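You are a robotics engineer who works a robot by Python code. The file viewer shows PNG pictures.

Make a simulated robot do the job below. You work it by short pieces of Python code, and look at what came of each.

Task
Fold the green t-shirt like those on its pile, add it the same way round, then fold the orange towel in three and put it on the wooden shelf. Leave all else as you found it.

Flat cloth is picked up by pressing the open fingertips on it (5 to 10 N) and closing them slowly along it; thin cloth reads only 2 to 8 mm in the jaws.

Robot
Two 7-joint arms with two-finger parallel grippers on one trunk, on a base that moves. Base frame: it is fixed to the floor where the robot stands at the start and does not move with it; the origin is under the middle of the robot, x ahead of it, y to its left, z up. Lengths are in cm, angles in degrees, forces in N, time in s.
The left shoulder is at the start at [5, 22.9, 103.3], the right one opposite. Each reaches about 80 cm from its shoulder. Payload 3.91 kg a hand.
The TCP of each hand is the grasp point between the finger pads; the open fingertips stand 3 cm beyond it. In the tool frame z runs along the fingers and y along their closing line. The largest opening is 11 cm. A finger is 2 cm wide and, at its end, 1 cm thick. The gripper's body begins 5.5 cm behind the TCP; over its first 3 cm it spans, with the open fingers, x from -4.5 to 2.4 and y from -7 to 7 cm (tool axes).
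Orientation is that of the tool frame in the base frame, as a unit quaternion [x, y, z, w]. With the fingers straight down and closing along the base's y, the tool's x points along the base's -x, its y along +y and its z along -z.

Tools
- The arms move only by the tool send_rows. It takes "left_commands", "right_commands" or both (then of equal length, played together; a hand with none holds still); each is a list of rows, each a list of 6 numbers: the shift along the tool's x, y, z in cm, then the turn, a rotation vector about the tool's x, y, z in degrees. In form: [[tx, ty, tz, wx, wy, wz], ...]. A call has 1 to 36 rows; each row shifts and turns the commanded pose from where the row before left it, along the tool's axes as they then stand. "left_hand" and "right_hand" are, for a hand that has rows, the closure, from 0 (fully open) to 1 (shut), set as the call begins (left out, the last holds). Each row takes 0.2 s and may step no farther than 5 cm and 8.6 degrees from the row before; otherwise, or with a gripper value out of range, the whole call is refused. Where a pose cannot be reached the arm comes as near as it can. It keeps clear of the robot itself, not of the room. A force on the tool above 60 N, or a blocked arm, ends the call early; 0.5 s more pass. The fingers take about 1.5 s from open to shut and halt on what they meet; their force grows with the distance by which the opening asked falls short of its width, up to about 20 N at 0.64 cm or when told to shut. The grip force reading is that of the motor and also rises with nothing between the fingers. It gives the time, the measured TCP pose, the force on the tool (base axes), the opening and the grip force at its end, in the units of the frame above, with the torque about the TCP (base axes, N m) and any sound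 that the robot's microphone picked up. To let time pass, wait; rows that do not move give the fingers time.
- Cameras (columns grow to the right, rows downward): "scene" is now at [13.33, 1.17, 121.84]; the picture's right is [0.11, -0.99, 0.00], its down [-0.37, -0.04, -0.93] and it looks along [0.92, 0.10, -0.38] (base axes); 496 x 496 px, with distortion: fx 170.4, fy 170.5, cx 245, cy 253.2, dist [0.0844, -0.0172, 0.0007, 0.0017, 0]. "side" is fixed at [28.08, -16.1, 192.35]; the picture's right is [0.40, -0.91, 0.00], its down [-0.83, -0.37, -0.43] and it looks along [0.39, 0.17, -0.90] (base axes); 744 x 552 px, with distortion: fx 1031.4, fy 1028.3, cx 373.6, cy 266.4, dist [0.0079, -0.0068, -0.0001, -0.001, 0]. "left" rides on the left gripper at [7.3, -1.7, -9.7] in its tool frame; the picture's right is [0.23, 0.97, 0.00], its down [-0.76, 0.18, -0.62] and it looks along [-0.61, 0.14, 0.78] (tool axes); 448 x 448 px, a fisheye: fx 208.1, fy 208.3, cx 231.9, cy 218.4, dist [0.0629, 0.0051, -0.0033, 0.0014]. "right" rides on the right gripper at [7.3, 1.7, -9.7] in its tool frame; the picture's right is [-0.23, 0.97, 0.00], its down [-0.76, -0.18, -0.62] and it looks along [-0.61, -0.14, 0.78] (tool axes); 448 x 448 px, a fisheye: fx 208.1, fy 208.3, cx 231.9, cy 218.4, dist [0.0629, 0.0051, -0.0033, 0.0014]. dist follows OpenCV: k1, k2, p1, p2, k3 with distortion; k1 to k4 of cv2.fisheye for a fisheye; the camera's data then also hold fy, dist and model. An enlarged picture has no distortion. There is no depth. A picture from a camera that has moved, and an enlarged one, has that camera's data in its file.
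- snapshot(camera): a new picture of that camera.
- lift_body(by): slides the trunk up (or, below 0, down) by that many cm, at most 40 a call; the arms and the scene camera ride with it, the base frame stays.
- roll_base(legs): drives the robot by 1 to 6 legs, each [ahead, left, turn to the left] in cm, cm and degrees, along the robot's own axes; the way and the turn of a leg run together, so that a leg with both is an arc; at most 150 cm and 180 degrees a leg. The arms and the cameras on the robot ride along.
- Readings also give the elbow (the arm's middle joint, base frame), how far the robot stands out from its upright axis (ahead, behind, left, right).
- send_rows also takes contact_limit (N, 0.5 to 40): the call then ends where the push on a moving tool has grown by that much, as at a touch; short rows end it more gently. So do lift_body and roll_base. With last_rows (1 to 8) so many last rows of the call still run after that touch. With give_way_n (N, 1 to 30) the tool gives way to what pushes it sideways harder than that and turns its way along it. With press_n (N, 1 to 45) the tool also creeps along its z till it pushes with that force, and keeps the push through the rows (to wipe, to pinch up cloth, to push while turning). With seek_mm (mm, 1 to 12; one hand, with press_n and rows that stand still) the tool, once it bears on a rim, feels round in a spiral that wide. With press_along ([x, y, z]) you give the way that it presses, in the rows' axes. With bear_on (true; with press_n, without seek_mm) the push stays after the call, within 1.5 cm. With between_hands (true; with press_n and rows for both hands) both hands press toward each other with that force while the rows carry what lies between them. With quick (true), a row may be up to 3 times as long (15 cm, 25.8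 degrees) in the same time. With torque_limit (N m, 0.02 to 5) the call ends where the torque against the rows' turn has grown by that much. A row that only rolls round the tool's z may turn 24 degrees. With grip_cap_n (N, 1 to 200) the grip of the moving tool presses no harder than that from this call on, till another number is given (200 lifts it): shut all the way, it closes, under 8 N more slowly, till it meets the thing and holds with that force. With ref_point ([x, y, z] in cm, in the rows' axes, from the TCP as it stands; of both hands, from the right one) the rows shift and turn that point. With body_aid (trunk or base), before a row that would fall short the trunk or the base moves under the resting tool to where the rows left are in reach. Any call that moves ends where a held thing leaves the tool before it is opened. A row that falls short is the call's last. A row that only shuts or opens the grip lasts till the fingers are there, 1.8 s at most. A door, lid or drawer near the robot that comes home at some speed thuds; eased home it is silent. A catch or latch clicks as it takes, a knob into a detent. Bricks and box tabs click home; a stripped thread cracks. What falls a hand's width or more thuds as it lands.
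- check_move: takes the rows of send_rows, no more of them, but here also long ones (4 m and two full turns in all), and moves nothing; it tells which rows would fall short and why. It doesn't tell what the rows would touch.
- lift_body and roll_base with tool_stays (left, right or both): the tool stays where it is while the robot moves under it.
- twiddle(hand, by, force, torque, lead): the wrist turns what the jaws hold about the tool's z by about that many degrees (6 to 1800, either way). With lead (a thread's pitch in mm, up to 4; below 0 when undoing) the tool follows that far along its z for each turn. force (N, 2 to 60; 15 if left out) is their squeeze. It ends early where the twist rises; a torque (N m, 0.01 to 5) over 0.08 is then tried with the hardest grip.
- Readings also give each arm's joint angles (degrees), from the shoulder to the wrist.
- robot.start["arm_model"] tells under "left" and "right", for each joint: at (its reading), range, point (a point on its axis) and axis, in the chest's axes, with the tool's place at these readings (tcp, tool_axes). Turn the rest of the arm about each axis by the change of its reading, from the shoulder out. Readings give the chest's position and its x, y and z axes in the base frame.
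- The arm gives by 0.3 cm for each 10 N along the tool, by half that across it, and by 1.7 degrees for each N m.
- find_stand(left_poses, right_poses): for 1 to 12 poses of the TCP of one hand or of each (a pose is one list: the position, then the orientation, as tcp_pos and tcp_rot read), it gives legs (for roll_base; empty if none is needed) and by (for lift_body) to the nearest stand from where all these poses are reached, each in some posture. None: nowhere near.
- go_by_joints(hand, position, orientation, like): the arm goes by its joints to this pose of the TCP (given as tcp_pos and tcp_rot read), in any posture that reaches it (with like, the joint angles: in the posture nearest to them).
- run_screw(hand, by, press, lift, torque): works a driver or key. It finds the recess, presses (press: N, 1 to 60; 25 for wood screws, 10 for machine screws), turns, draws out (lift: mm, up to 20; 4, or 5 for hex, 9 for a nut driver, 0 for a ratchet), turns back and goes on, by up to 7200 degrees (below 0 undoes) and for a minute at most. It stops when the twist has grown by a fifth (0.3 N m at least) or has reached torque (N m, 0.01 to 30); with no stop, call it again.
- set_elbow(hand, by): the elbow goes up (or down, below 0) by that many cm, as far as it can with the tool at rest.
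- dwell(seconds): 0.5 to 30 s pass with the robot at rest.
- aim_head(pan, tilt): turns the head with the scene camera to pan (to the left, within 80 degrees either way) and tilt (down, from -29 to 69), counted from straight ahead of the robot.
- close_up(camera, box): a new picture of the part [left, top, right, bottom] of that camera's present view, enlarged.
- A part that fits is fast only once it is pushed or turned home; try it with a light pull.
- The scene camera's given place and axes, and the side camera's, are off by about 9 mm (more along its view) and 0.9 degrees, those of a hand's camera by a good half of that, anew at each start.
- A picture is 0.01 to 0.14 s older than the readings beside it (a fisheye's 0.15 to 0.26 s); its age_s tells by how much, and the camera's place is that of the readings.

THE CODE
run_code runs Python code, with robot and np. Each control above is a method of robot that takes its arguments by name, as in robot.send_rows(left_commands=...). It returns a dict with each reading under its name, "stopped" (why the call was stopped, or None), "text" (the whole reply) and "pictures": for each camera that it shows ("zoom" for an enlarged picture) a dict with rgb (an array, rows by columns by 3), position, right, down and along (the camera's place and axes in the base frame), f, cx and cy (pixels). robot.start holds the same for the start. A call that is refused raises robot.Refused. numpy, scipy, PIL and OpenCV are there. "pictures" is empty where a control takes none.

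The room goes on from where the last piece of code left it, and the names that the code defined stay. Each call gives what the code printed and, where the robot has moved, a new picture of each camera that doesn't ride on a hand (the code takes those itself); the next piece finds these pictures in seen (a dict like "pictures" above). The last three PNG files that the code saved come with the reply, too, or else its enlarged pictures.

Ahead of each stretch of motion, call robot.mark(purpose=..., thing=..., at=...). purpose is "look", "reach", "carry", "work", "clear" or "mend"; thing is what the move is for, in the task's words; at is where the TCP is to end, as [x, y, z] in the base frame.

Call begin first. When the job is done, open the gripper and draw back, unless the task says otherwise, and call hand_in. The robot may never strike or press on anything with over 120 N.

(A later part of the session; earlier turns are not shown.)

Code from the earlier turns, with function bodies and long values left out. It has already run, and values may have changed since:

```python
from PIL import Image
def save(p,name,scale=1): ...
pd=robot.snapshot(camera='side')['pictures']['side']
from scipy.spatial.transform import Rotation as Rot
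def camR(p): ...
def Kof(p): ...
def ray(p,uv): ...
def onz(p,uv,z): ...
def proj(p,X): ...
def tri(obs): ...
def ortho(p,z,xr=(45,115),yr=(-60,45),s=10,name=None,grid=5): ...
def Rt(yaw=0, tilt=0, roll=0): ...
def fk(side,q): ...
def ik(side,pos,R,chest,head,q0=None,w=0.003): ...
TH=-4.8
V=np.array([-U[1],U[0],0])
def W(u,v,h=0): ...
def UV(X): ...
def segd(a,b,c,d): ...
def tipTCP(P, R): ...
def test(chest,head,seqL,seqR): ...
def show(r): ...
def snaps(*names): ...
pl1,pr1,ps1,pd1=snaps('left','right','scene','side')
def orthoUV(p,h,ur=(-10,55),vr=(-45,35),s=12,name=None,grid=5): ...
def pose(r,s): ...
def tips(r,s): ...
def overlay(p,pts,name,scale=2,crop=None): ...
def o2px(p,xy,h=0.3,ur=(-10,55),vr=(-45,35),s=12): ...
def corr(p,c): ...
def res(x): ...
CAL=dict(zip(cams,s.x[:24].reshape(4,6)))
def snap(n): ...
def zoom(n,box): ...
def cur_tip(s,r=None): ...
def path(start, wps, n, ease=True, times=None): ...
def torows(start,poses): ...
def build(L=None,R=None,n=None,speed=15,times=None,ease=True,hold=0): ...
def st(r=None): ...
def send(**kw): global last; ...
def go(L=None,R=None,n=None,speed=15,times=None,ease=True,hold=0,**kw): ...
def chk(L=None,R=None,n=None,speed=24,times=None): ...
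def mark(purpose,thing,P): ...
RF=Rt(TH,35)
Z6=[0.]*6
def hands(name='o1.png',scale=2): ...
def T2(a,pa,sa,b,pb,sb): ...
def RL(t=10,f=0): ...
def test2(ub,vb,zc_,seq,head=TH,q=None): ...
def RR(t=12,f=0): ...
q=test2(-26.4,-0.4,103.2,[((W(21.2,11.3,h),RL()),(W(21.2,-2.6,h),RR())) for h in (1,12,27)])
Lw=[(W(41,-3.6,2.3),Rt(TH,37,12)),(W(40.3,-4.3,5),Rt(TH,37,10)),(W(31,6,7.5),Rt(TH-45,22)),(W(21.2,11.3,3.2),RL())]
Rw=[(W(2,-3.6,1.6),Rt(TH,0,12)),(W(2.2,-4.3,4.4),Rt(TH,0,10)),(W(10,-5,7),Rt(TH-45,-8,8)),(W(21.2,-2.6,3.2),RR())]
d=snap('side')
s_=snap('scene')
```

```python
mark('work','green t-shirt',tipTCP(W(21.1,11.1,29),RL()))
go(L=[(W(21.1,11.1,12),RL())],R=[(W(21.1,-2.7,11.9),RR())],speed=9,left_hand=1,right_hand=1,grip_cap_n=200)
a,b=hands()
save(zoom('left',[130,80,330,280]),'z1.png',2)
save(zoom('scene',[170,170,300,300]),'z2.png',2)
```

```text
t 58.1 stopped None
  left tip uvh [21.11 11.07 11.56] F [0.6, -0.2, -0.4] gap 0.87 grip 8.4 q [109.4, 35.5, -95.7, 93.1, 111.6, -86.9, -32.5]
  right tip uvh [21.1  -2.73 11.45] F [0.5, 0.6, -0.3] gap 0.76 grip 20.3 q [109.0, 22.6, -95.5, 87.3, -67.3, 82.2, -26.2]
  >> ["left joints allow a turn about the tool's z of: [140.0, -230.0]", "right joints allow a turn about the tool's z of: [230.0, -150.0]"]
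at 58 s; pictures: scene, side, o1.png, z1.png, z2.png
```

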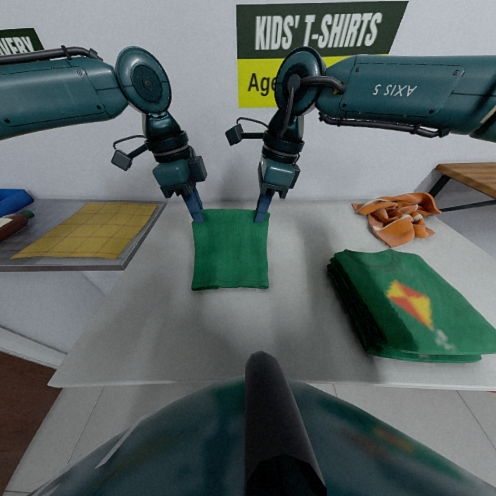

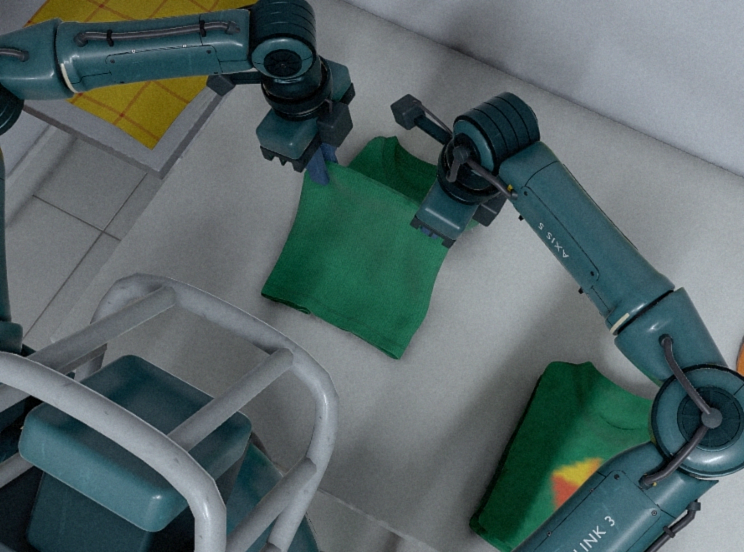

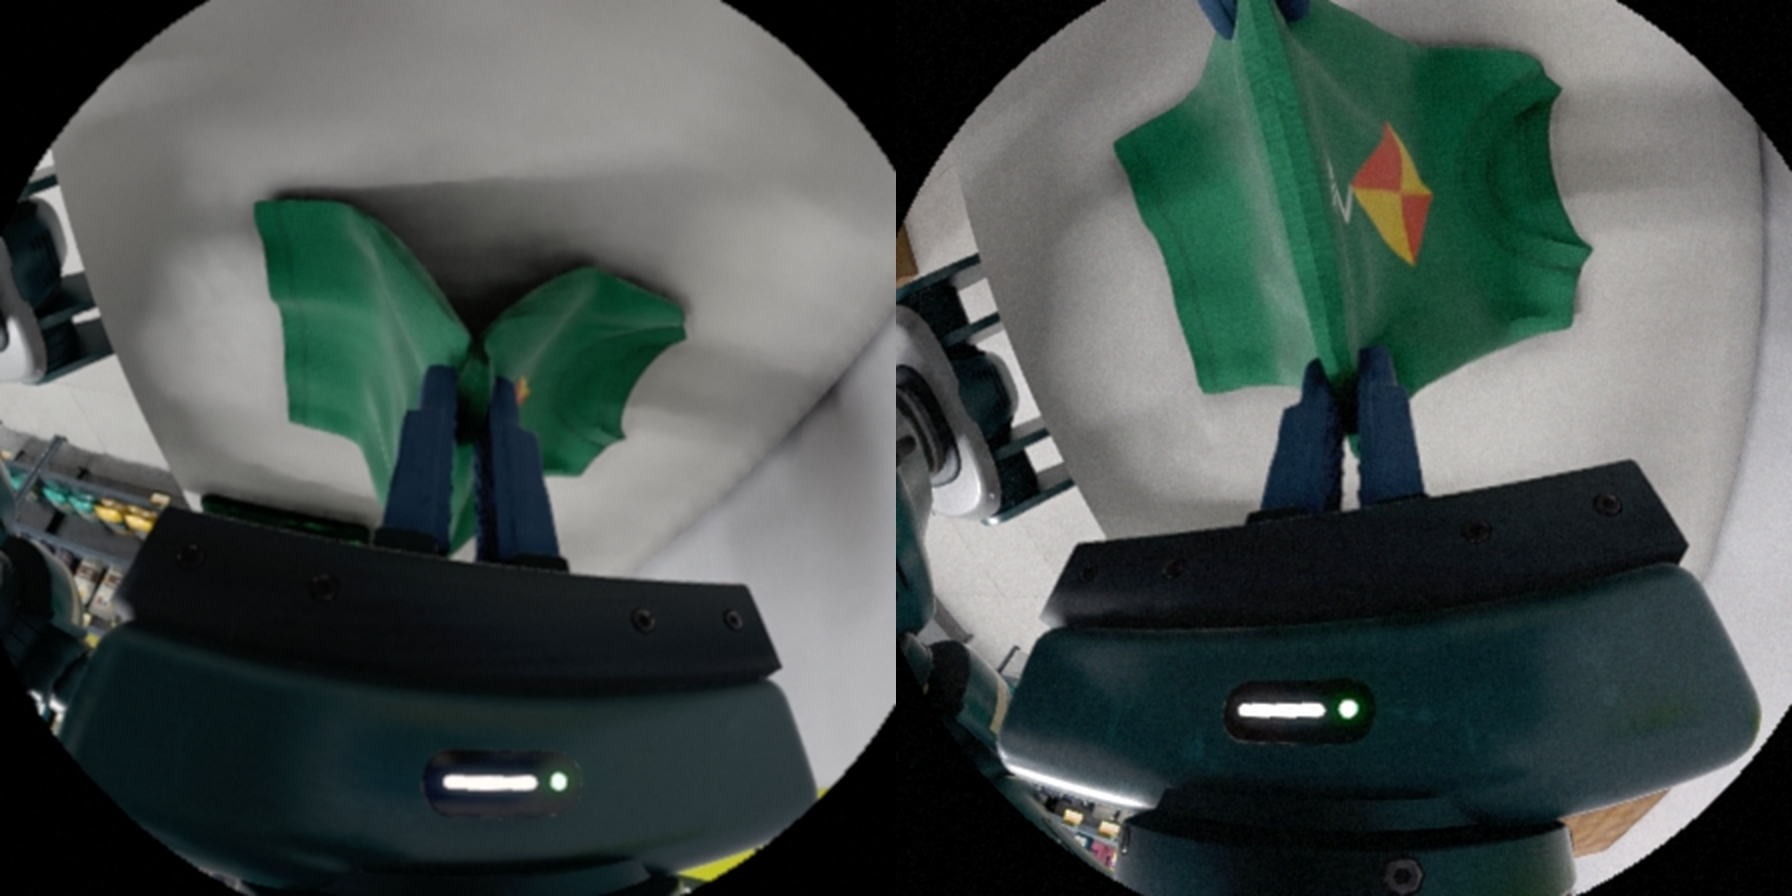

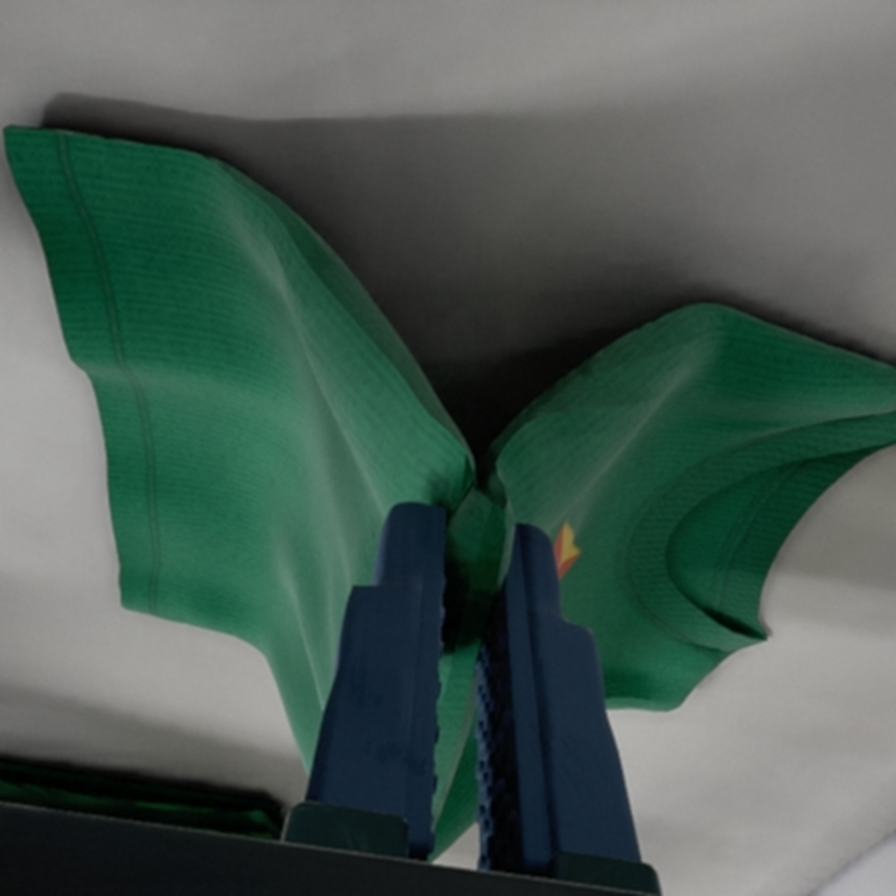

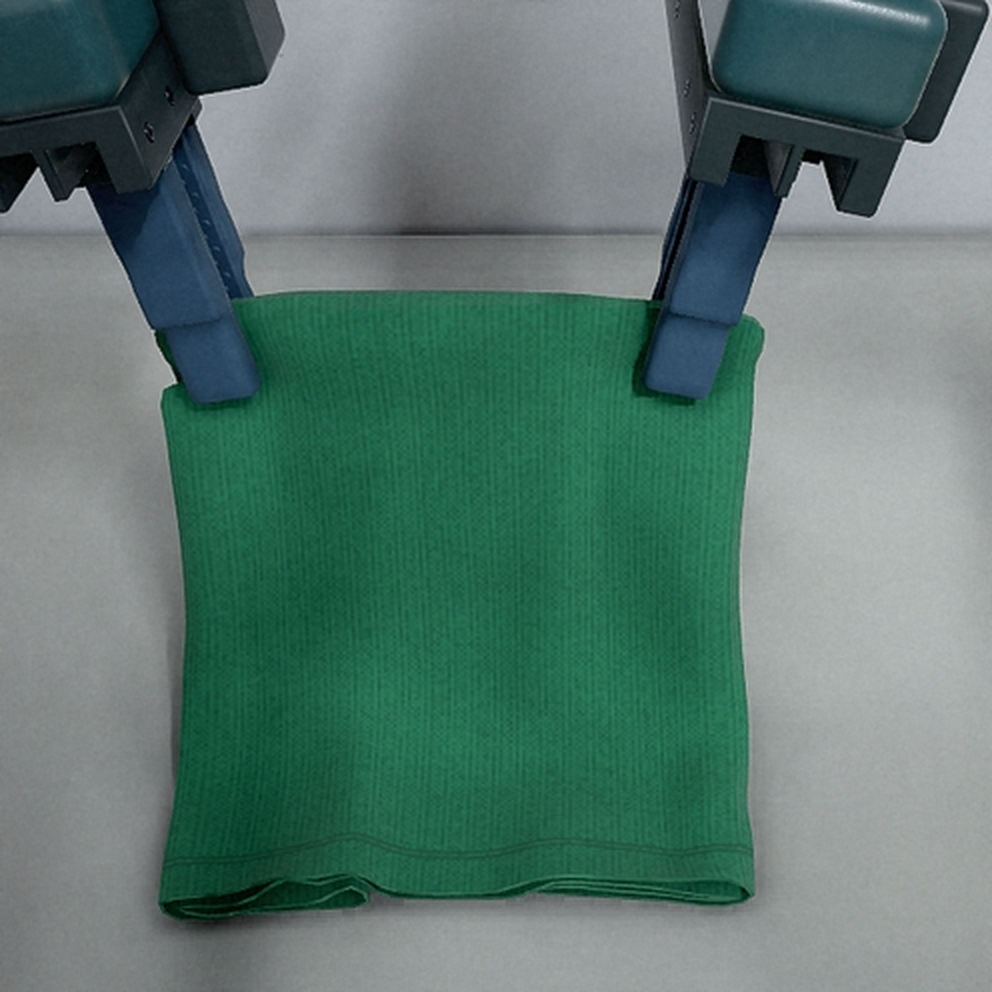

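```python
cpd=corr(pd,CAL['side']); cpr1=corr(pr1,CAL['right']); cps1=corr(ps1,CAL['scene']); s_=snap('scene')
ims=[orthoUV(p,6.0,ur=(-10,25),vr=(-45,-15),s=18) for p in (cpd,cpr1,s_)]
I=Image.new('RGB',(540*3,630)); [I.paste(m,(540*i,0)) for i,m in enumerate(ims)]; I.save('o1.png')
zt=zoom('scene',[335,175,455,265]); save(zt,'z1.png',2)
```

```text
at 58 s; pictures: o1.png, z1.png
```

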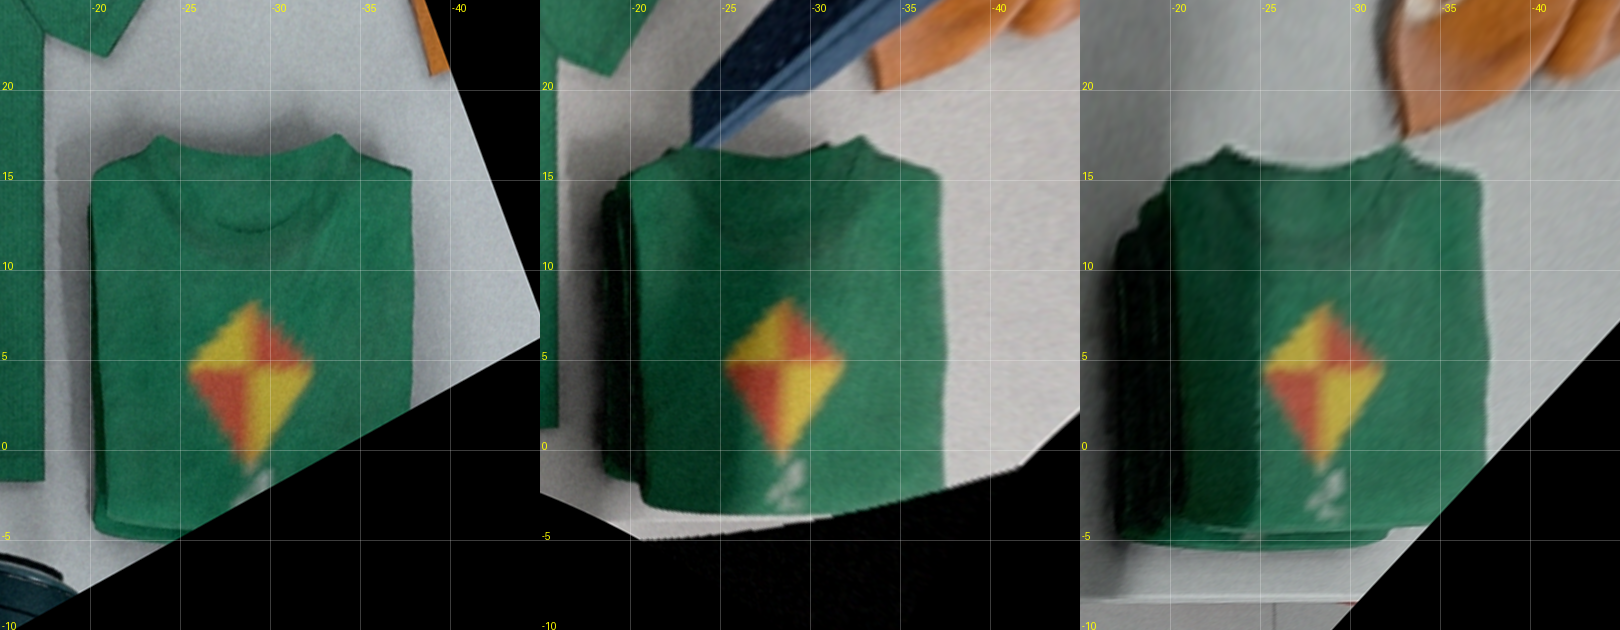

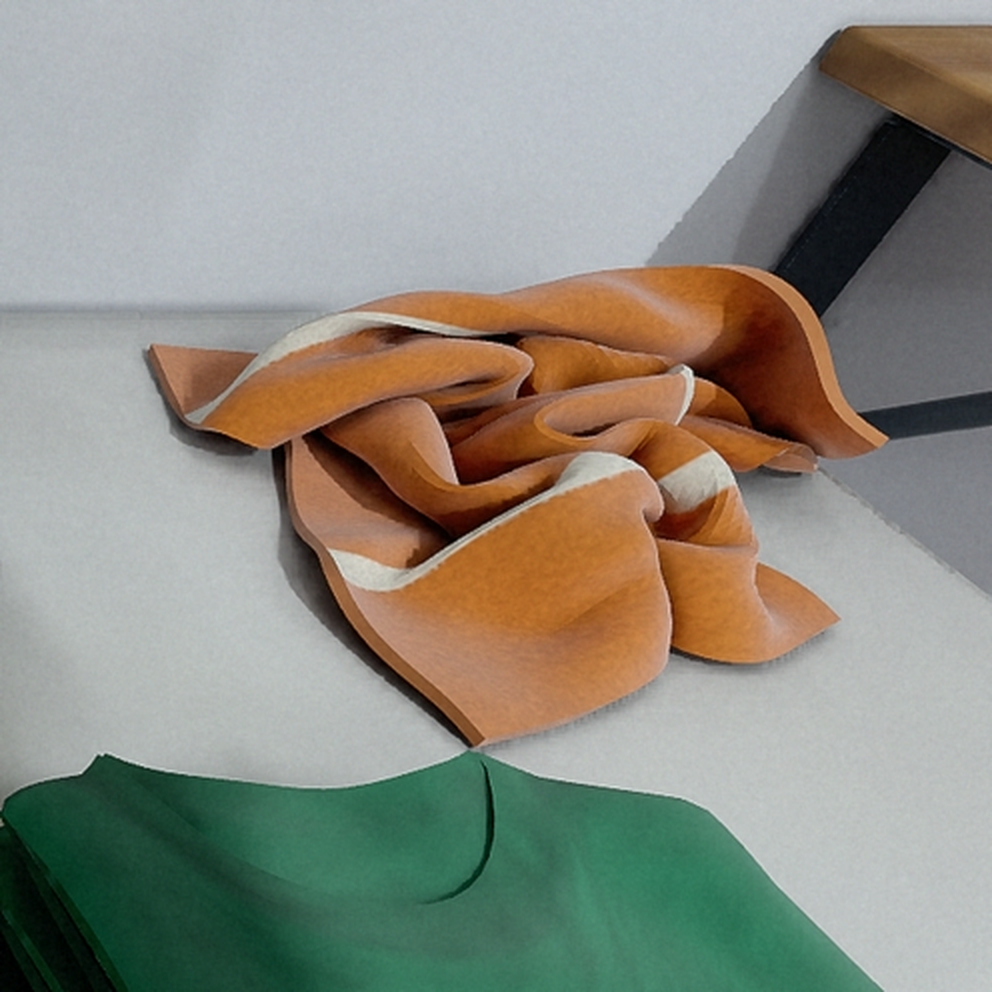

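```python
mark('carry','green t-shirt',tipTCP(W(-1.9,-22.1,7.7),RL(10,40)))
last=robot.lift_body(by=10); st()
Lw=[(W(22.5,10.5,24.5),RL(10,3)),(W(36.5,6.6,27),RL(10,18))]; Rw=[(W(22.5,-3.3,24.5),RR(12,3)),(W(36.5,-7.2,27),RR(12,18))]
b=build(Lw,Rw,speed=10); c=robot.check_move(**b)['text']; print(c)
a,b_=hands()
save(zoom('scene',[170,170,300,300]),'z2.png',2)
```

```text
t 60.0 stopped None
  left tip uvh [21.2  11.18 21.42] F [0.5, -0.3, -0.1] gap 0.87 grip 8.3 q [109.7, 35.6, -96.2, 93.0, 111.9, -86.6, -32.8]
  right tip uvh [21.12 -2.66 21.32] F [0.9, 0.4, 0.3] gap 0.76 grip 19.6 q [109.6, 22.4, -96.5, 87.2, -66.5, 81.6, -26.5]
every row is in reach
at 61 s; pictures: scene, side, o1.png, z2.png
```

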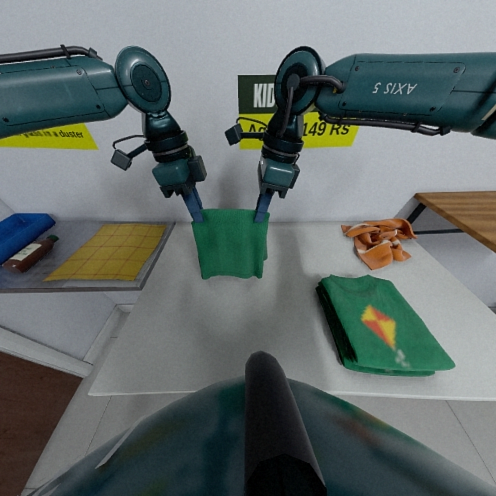

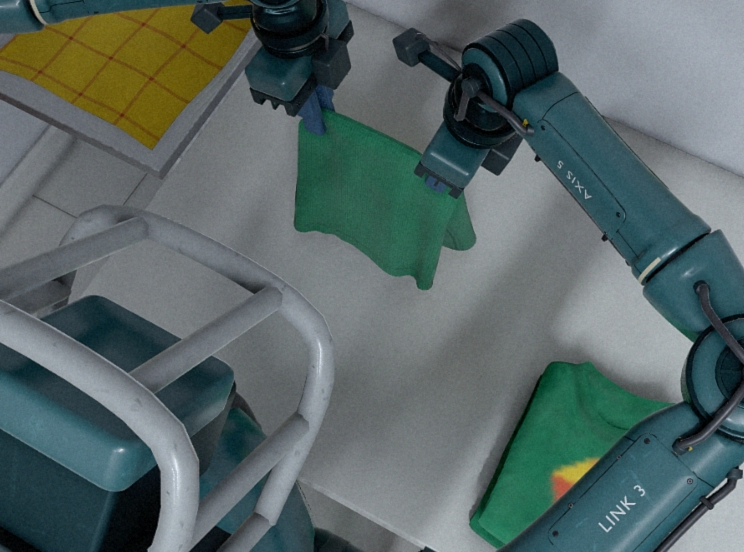

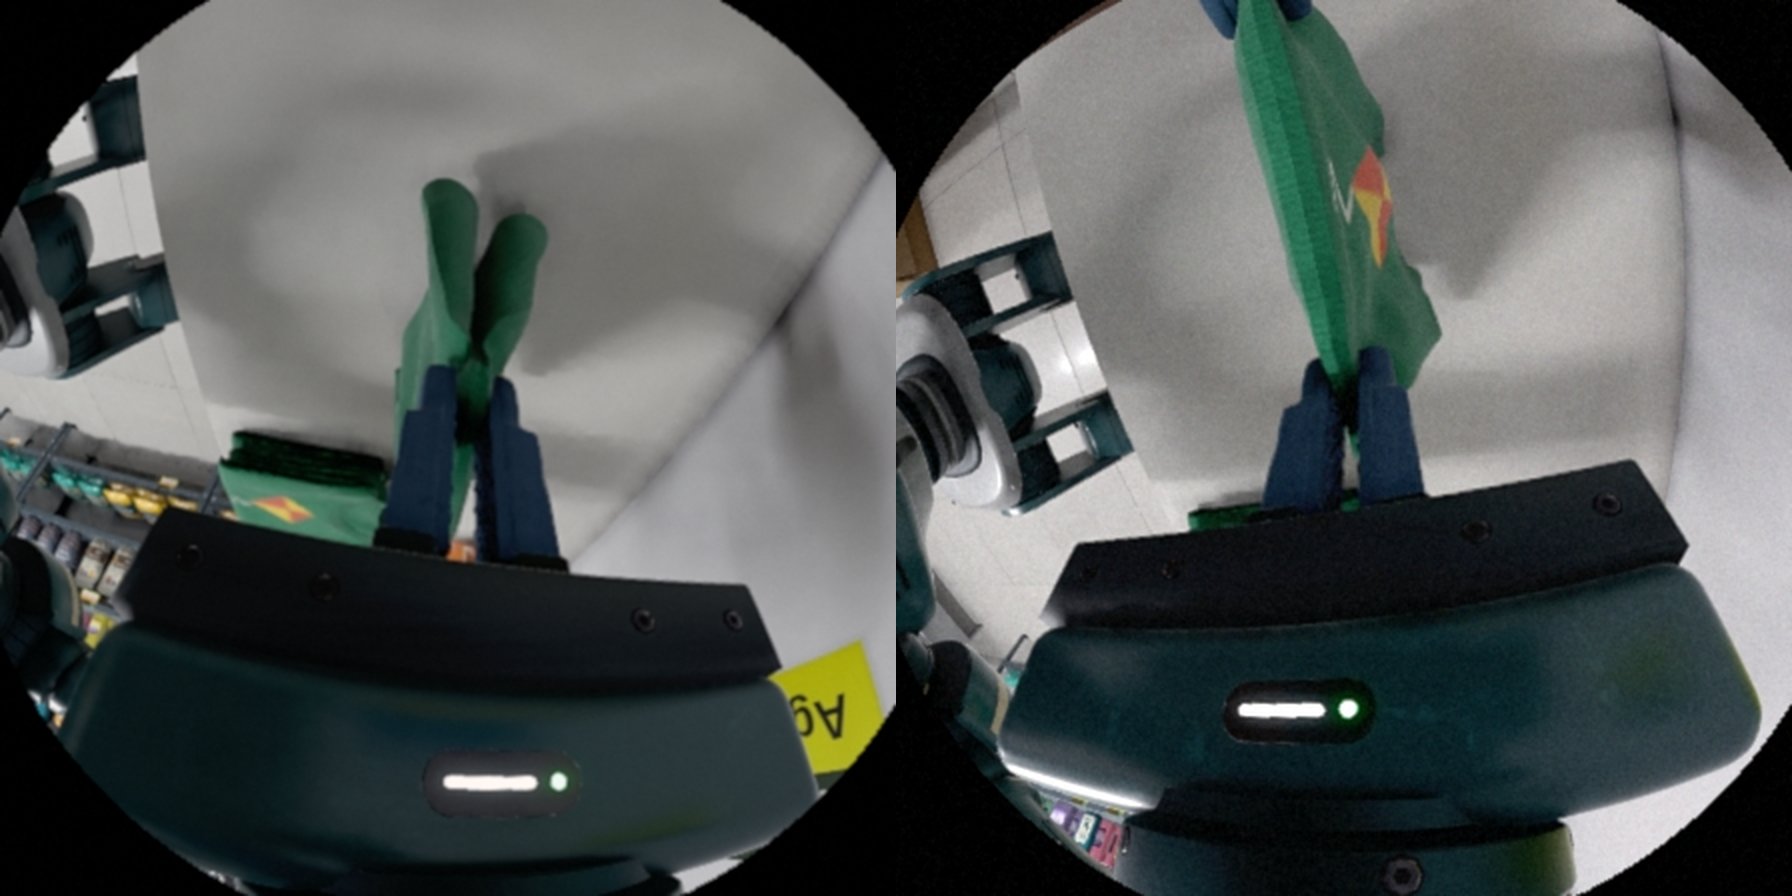

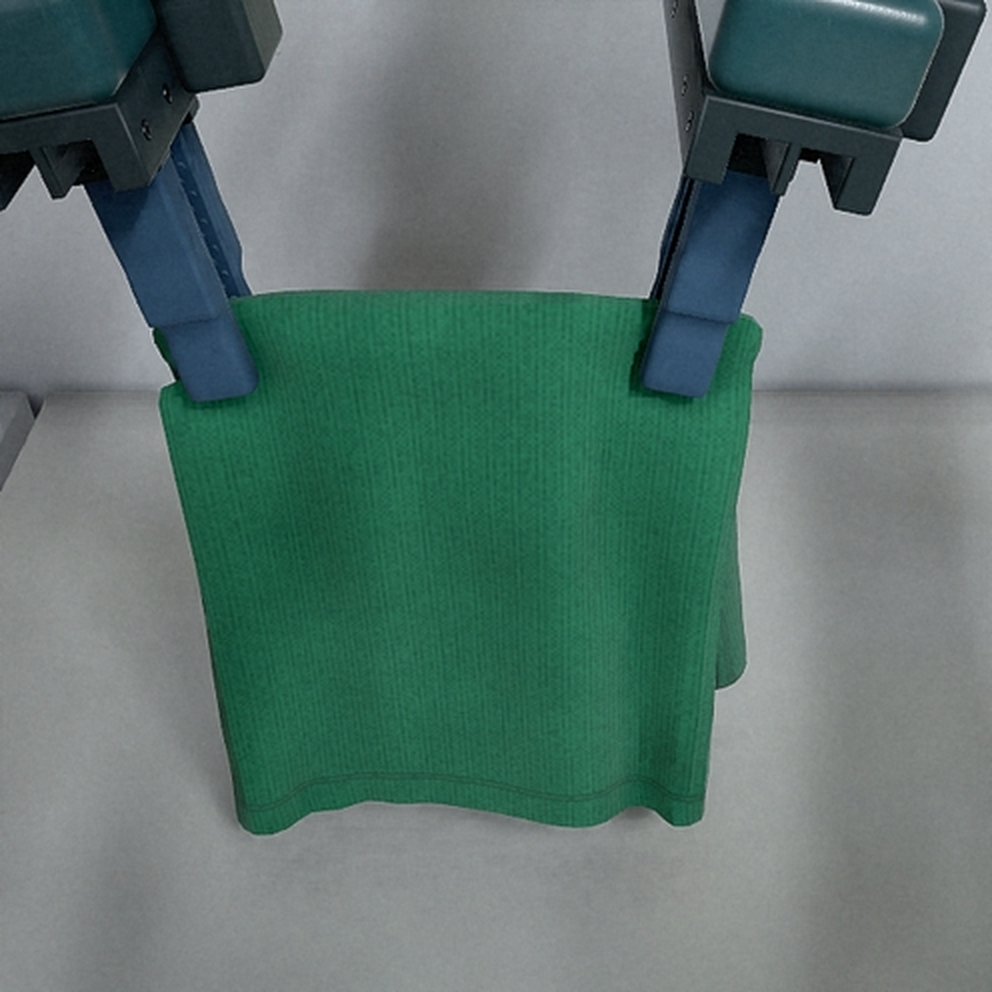

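```python
go(L=[(W(38.5,6.6,26),RL(10,18))],R=[(W(38.5,-7.2,25.9),RR(12,18))],speed=12)
last=robot.roll_base(legs=[[-15.5,-28.6,0]]); st(); print(last['robot x, y, heading'],UV(np.array(last['chest position'])))
a,b_=hands()
save(zoom('scene',[160,130,340,310]),'z2.png',2)
```

```text
t 63.4 stopped None
  left tip uvh [38.49  6.54 26.14] F [0.4, -0.6, -0.4] gap 0.87 grip 7.4 q [107.8, 13.0, -94.1, 51.9, 100.1, -80.5, -52.1]
  right tip uvh [38.47 -7.39 25.99] F [0.9, 1.3, -0.5] gap 0.73 grip 19.7 q [108.3, 14.2, -95.7, 53.0, -77.2, 78.3, -52.5]
  >> ["left joints allow a turn about the tool's z of: [120.0, -230.0]", "right joints allow a turn about the tool's z of: [230.0, -120.0]"]
t 66.9 stopped None
  left tip uvh [ 22.73 -22.6   26.14] F [0.6, -0.7, -0.3] gap 0.87 grip 7.6 q [107.8, 13.2, -94.1, 52.2, 100.1, -80.4, -52.0]
  right tip uvh [ 22.64 -36.55  25.99] F [1.0, 1.3, -0.3] gap 0.73 grip 20.3 q [108.3, 14.2, -95.8, 53.1, -77.2, 78.3, -52.5]
[12.76, -22.33, -5.2] [-42.14 -29.17  31.51]
at 68 s; pictures: scene, side, o1.png, z2.png
```

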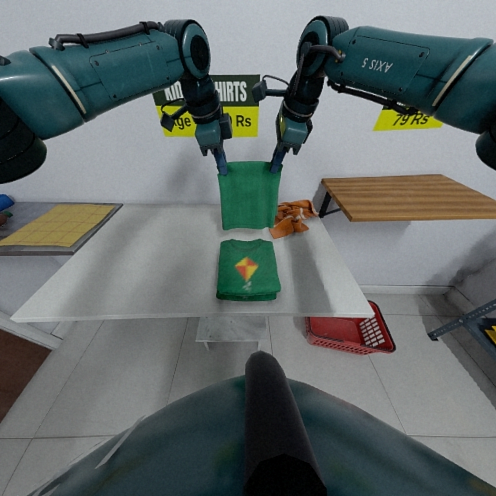

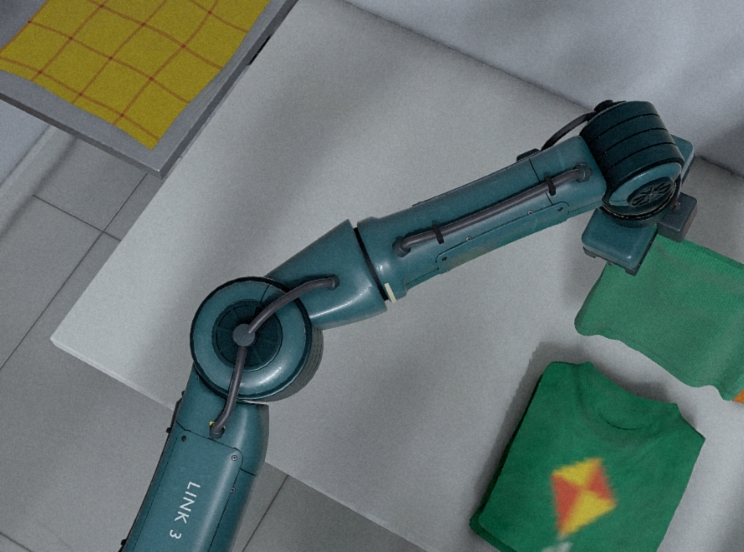

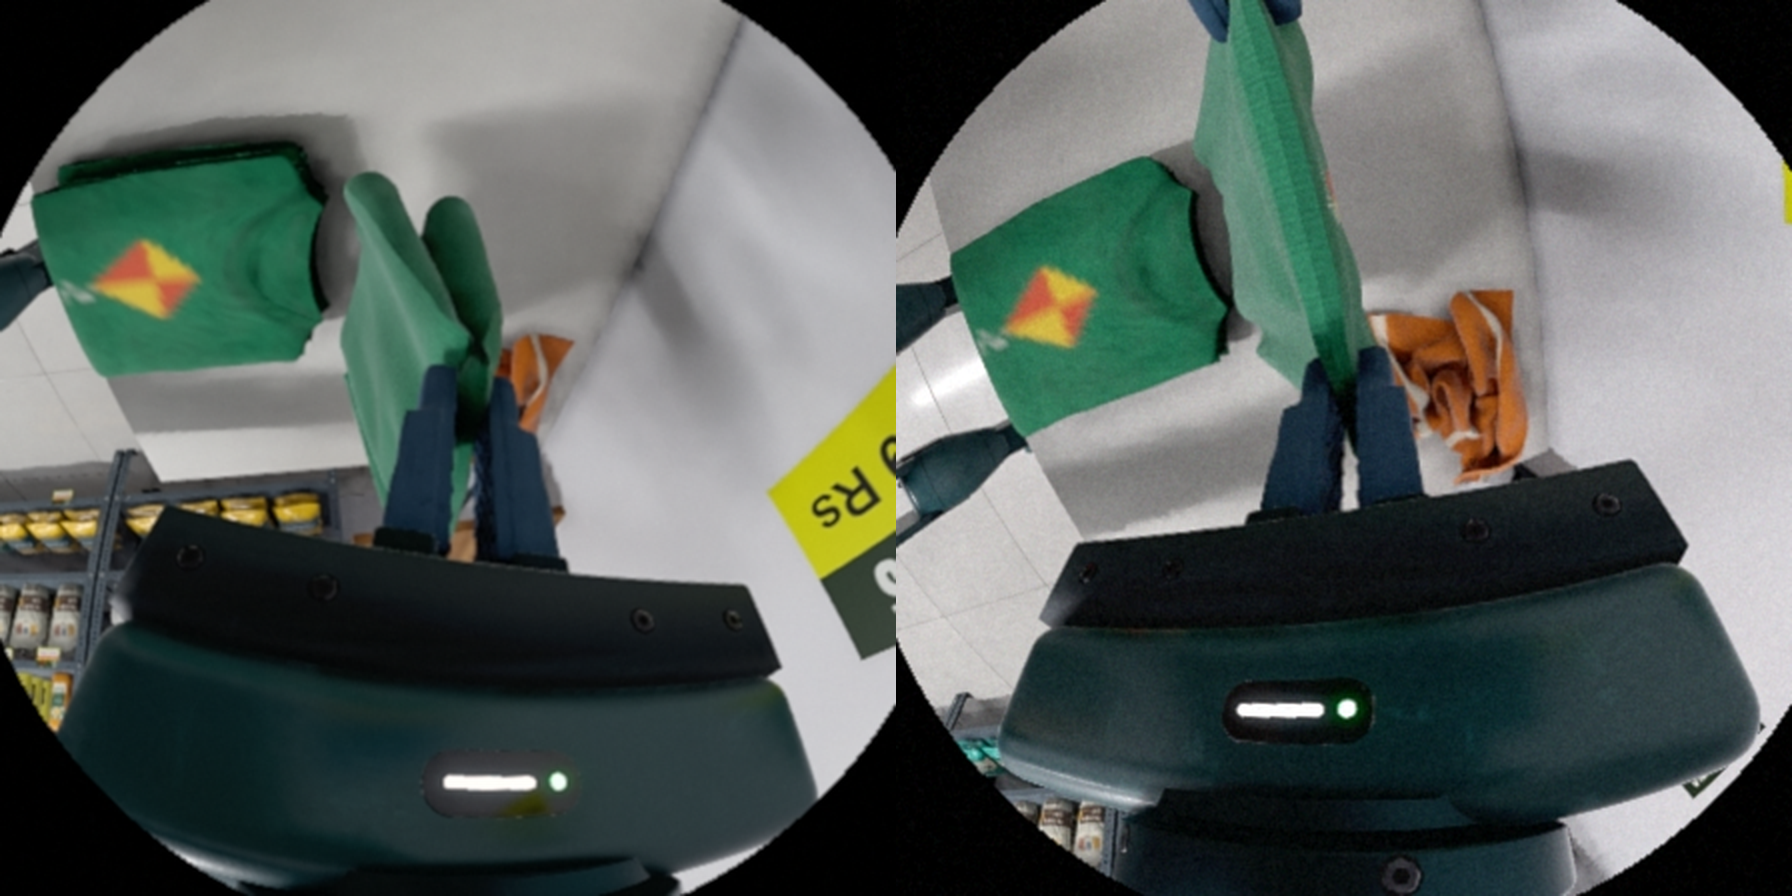

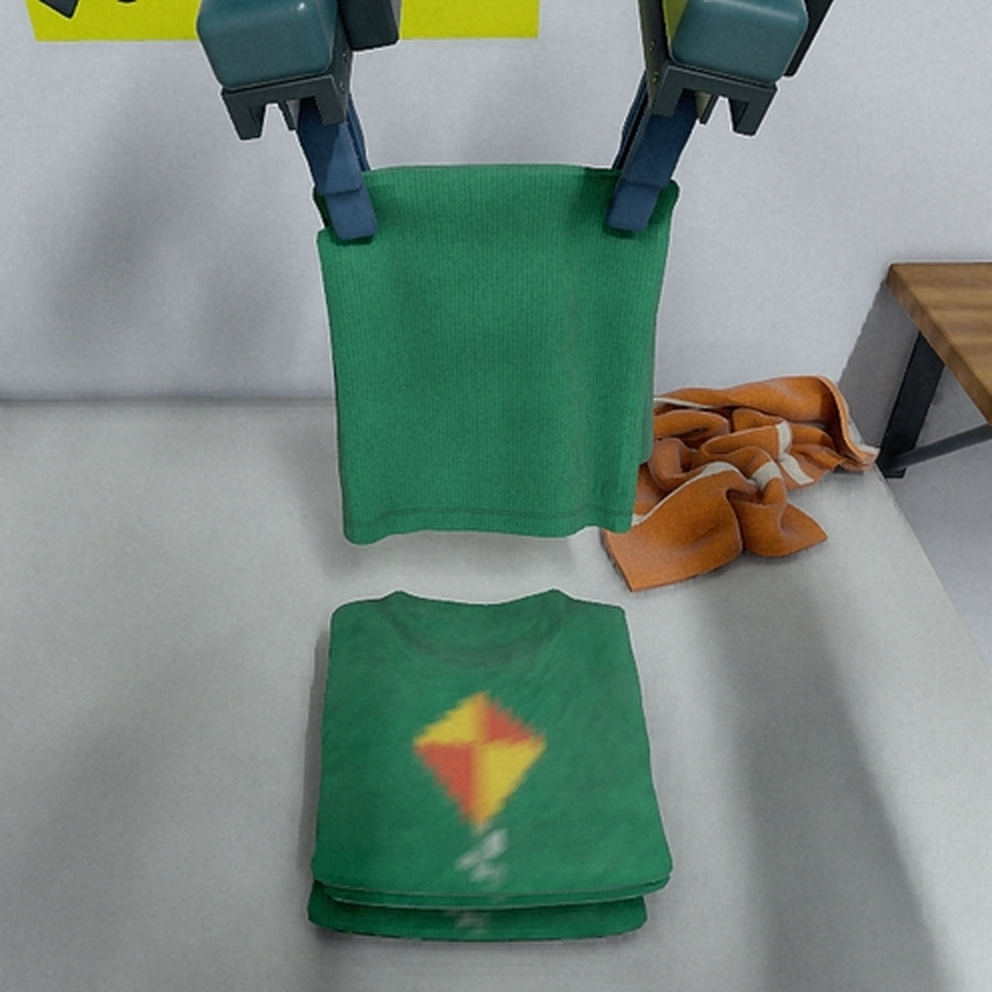

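```python
s_=snap('scene'); s2=s_; a2,b2=a,b_
ims=[orthoUV(p,5.6,ur=(-10,25),vr=(-45,-15),s=18) for p in (a,b_,s_)]
I=Image.new('RGB',(540*3,630)); [I.paste(m,(540*i,0)) for i,m in enumerate(ims)]; I.save('o1.png')
vc=-29.0
pts=[(19.5,23.2,20),(12,18.8,24),(3.2,11.5,33),(-1.9,7.8,40)]
Lw=[(W(u,vc+6.85,h),RL(10,f)) for u,h,f in pts]; Rw=[(W(u,vc-7.05,h),RR(12,f)) for u,h,f in pts]
b=build(Lw,Rw,speed=9); c=robot.check_move(**b)['text']; print(len(b['left_commands']),c)
test2(-42.14,-29.17,113.2,list(zip(Lw,Rw)))
```

```text
22 every row is in reach
eL 0.0 eR 0.0 d 15.0 L [107.  21. -96.  71.  96. -75. -42.] [-9.  3. 40.] R [108.  22. -97.  71. -81.  73. -43.] [ -9. -62.  40.]
eL 0.0 eR 0.0 d 15.0 L [106.  32. -98.  99.  85. -70. -22.] [-11.   8.  39.] R [ 108.   32. -100.   99.  -93.   66.  -23.] [-11. -67.  39.]
eL 0.0 eR 0.0 d 15.0 L [  98.   38. -102.  127.   57.  -71.    4.] [-12.  11.  35.] R [  99.   39. -104.  127. -123.   68.    4.] [-12. -70.  35.]
eL 0.0 eR 0.0 d 15.0 L [  90.   36. -108.  138.   35.  -80.   18.] [-11.  11.  31.] R [  91.   38. -109.  139. -146.   77.   18.] [-11. -70.  31.]
at 68 s; pictures: scene, side, o1.png
```

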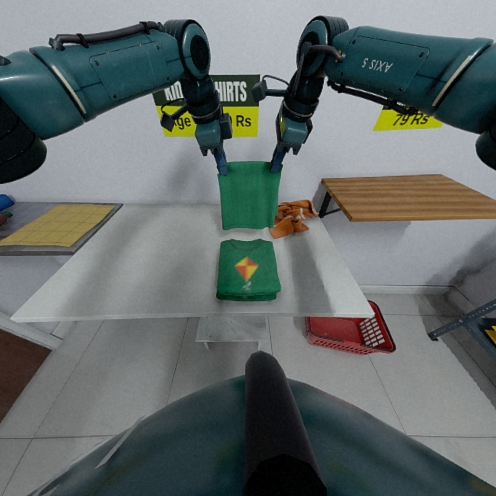

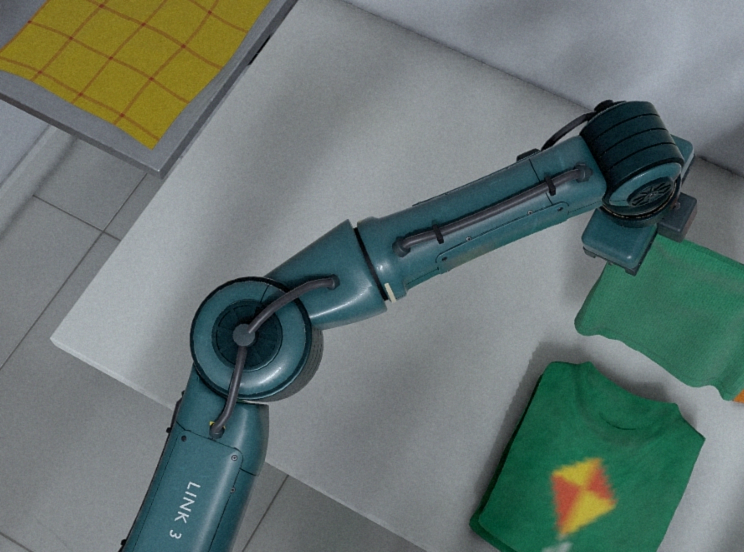

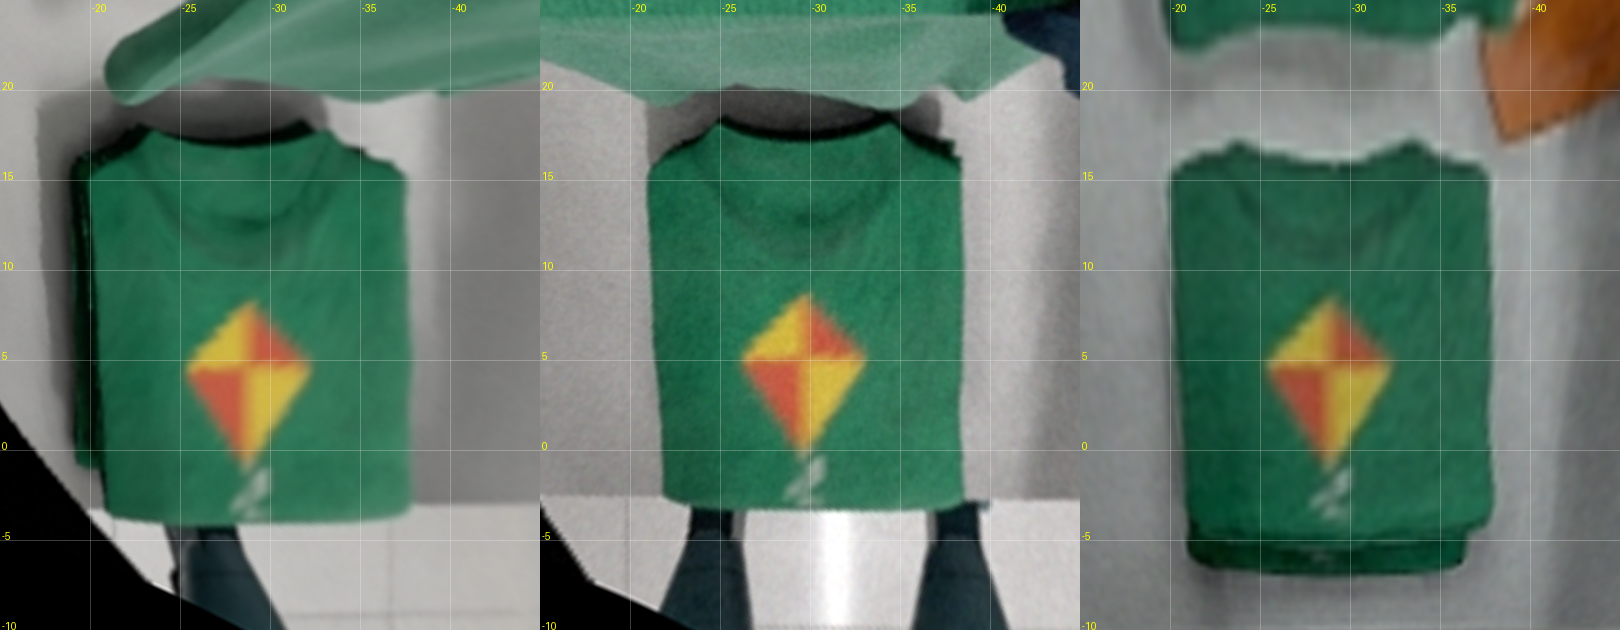

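```python
vc=-29.1
pts=[(19.5,23.2,20),(12,18.8,24),(3.2,11.5,33),(-0.8,8.3,39)]
Lw=[(W(u,vc+6.85,h),RL(10,f)) for u,h,f in pts]; Rw=[(W(u,vc-7.05,h),RR(12,f)) for u,h,f in pts]
go(Lw,Rw,speed=9)
a,b_=hands()
save(zoom('scene',[190,215,300,325]),'z2.png',2)
save(zoom('side',[440,320,744,552]),'z3.png',1.2)
```

```text
t 72.5 stopped None
  left tip uvh [ -0.92 -22.34   8.33] F [1.0, -1.6, -0.4] gap 0.84 grip 7.3 q [96.5, 35.5, -111.7, 136.4, 38.9, -75.2, 19.8]
  right tip uvh [ -0.83 -36.16   8.35] F [1.6, 2.1, 0.0] gap 0.73 grip 19.8 q [98.4, 36.4, -113.7, 136.3, -141.7, 70.4, 19.5]
  >> ["left joints allow a turn about the tool's z of: [230.0, -240.0]", "right joints allow a turn about the tool's z of: [210.0, -230.0]"]
at 73 s; pictures: scene, side, o1.png, z2.png, z3.png
```

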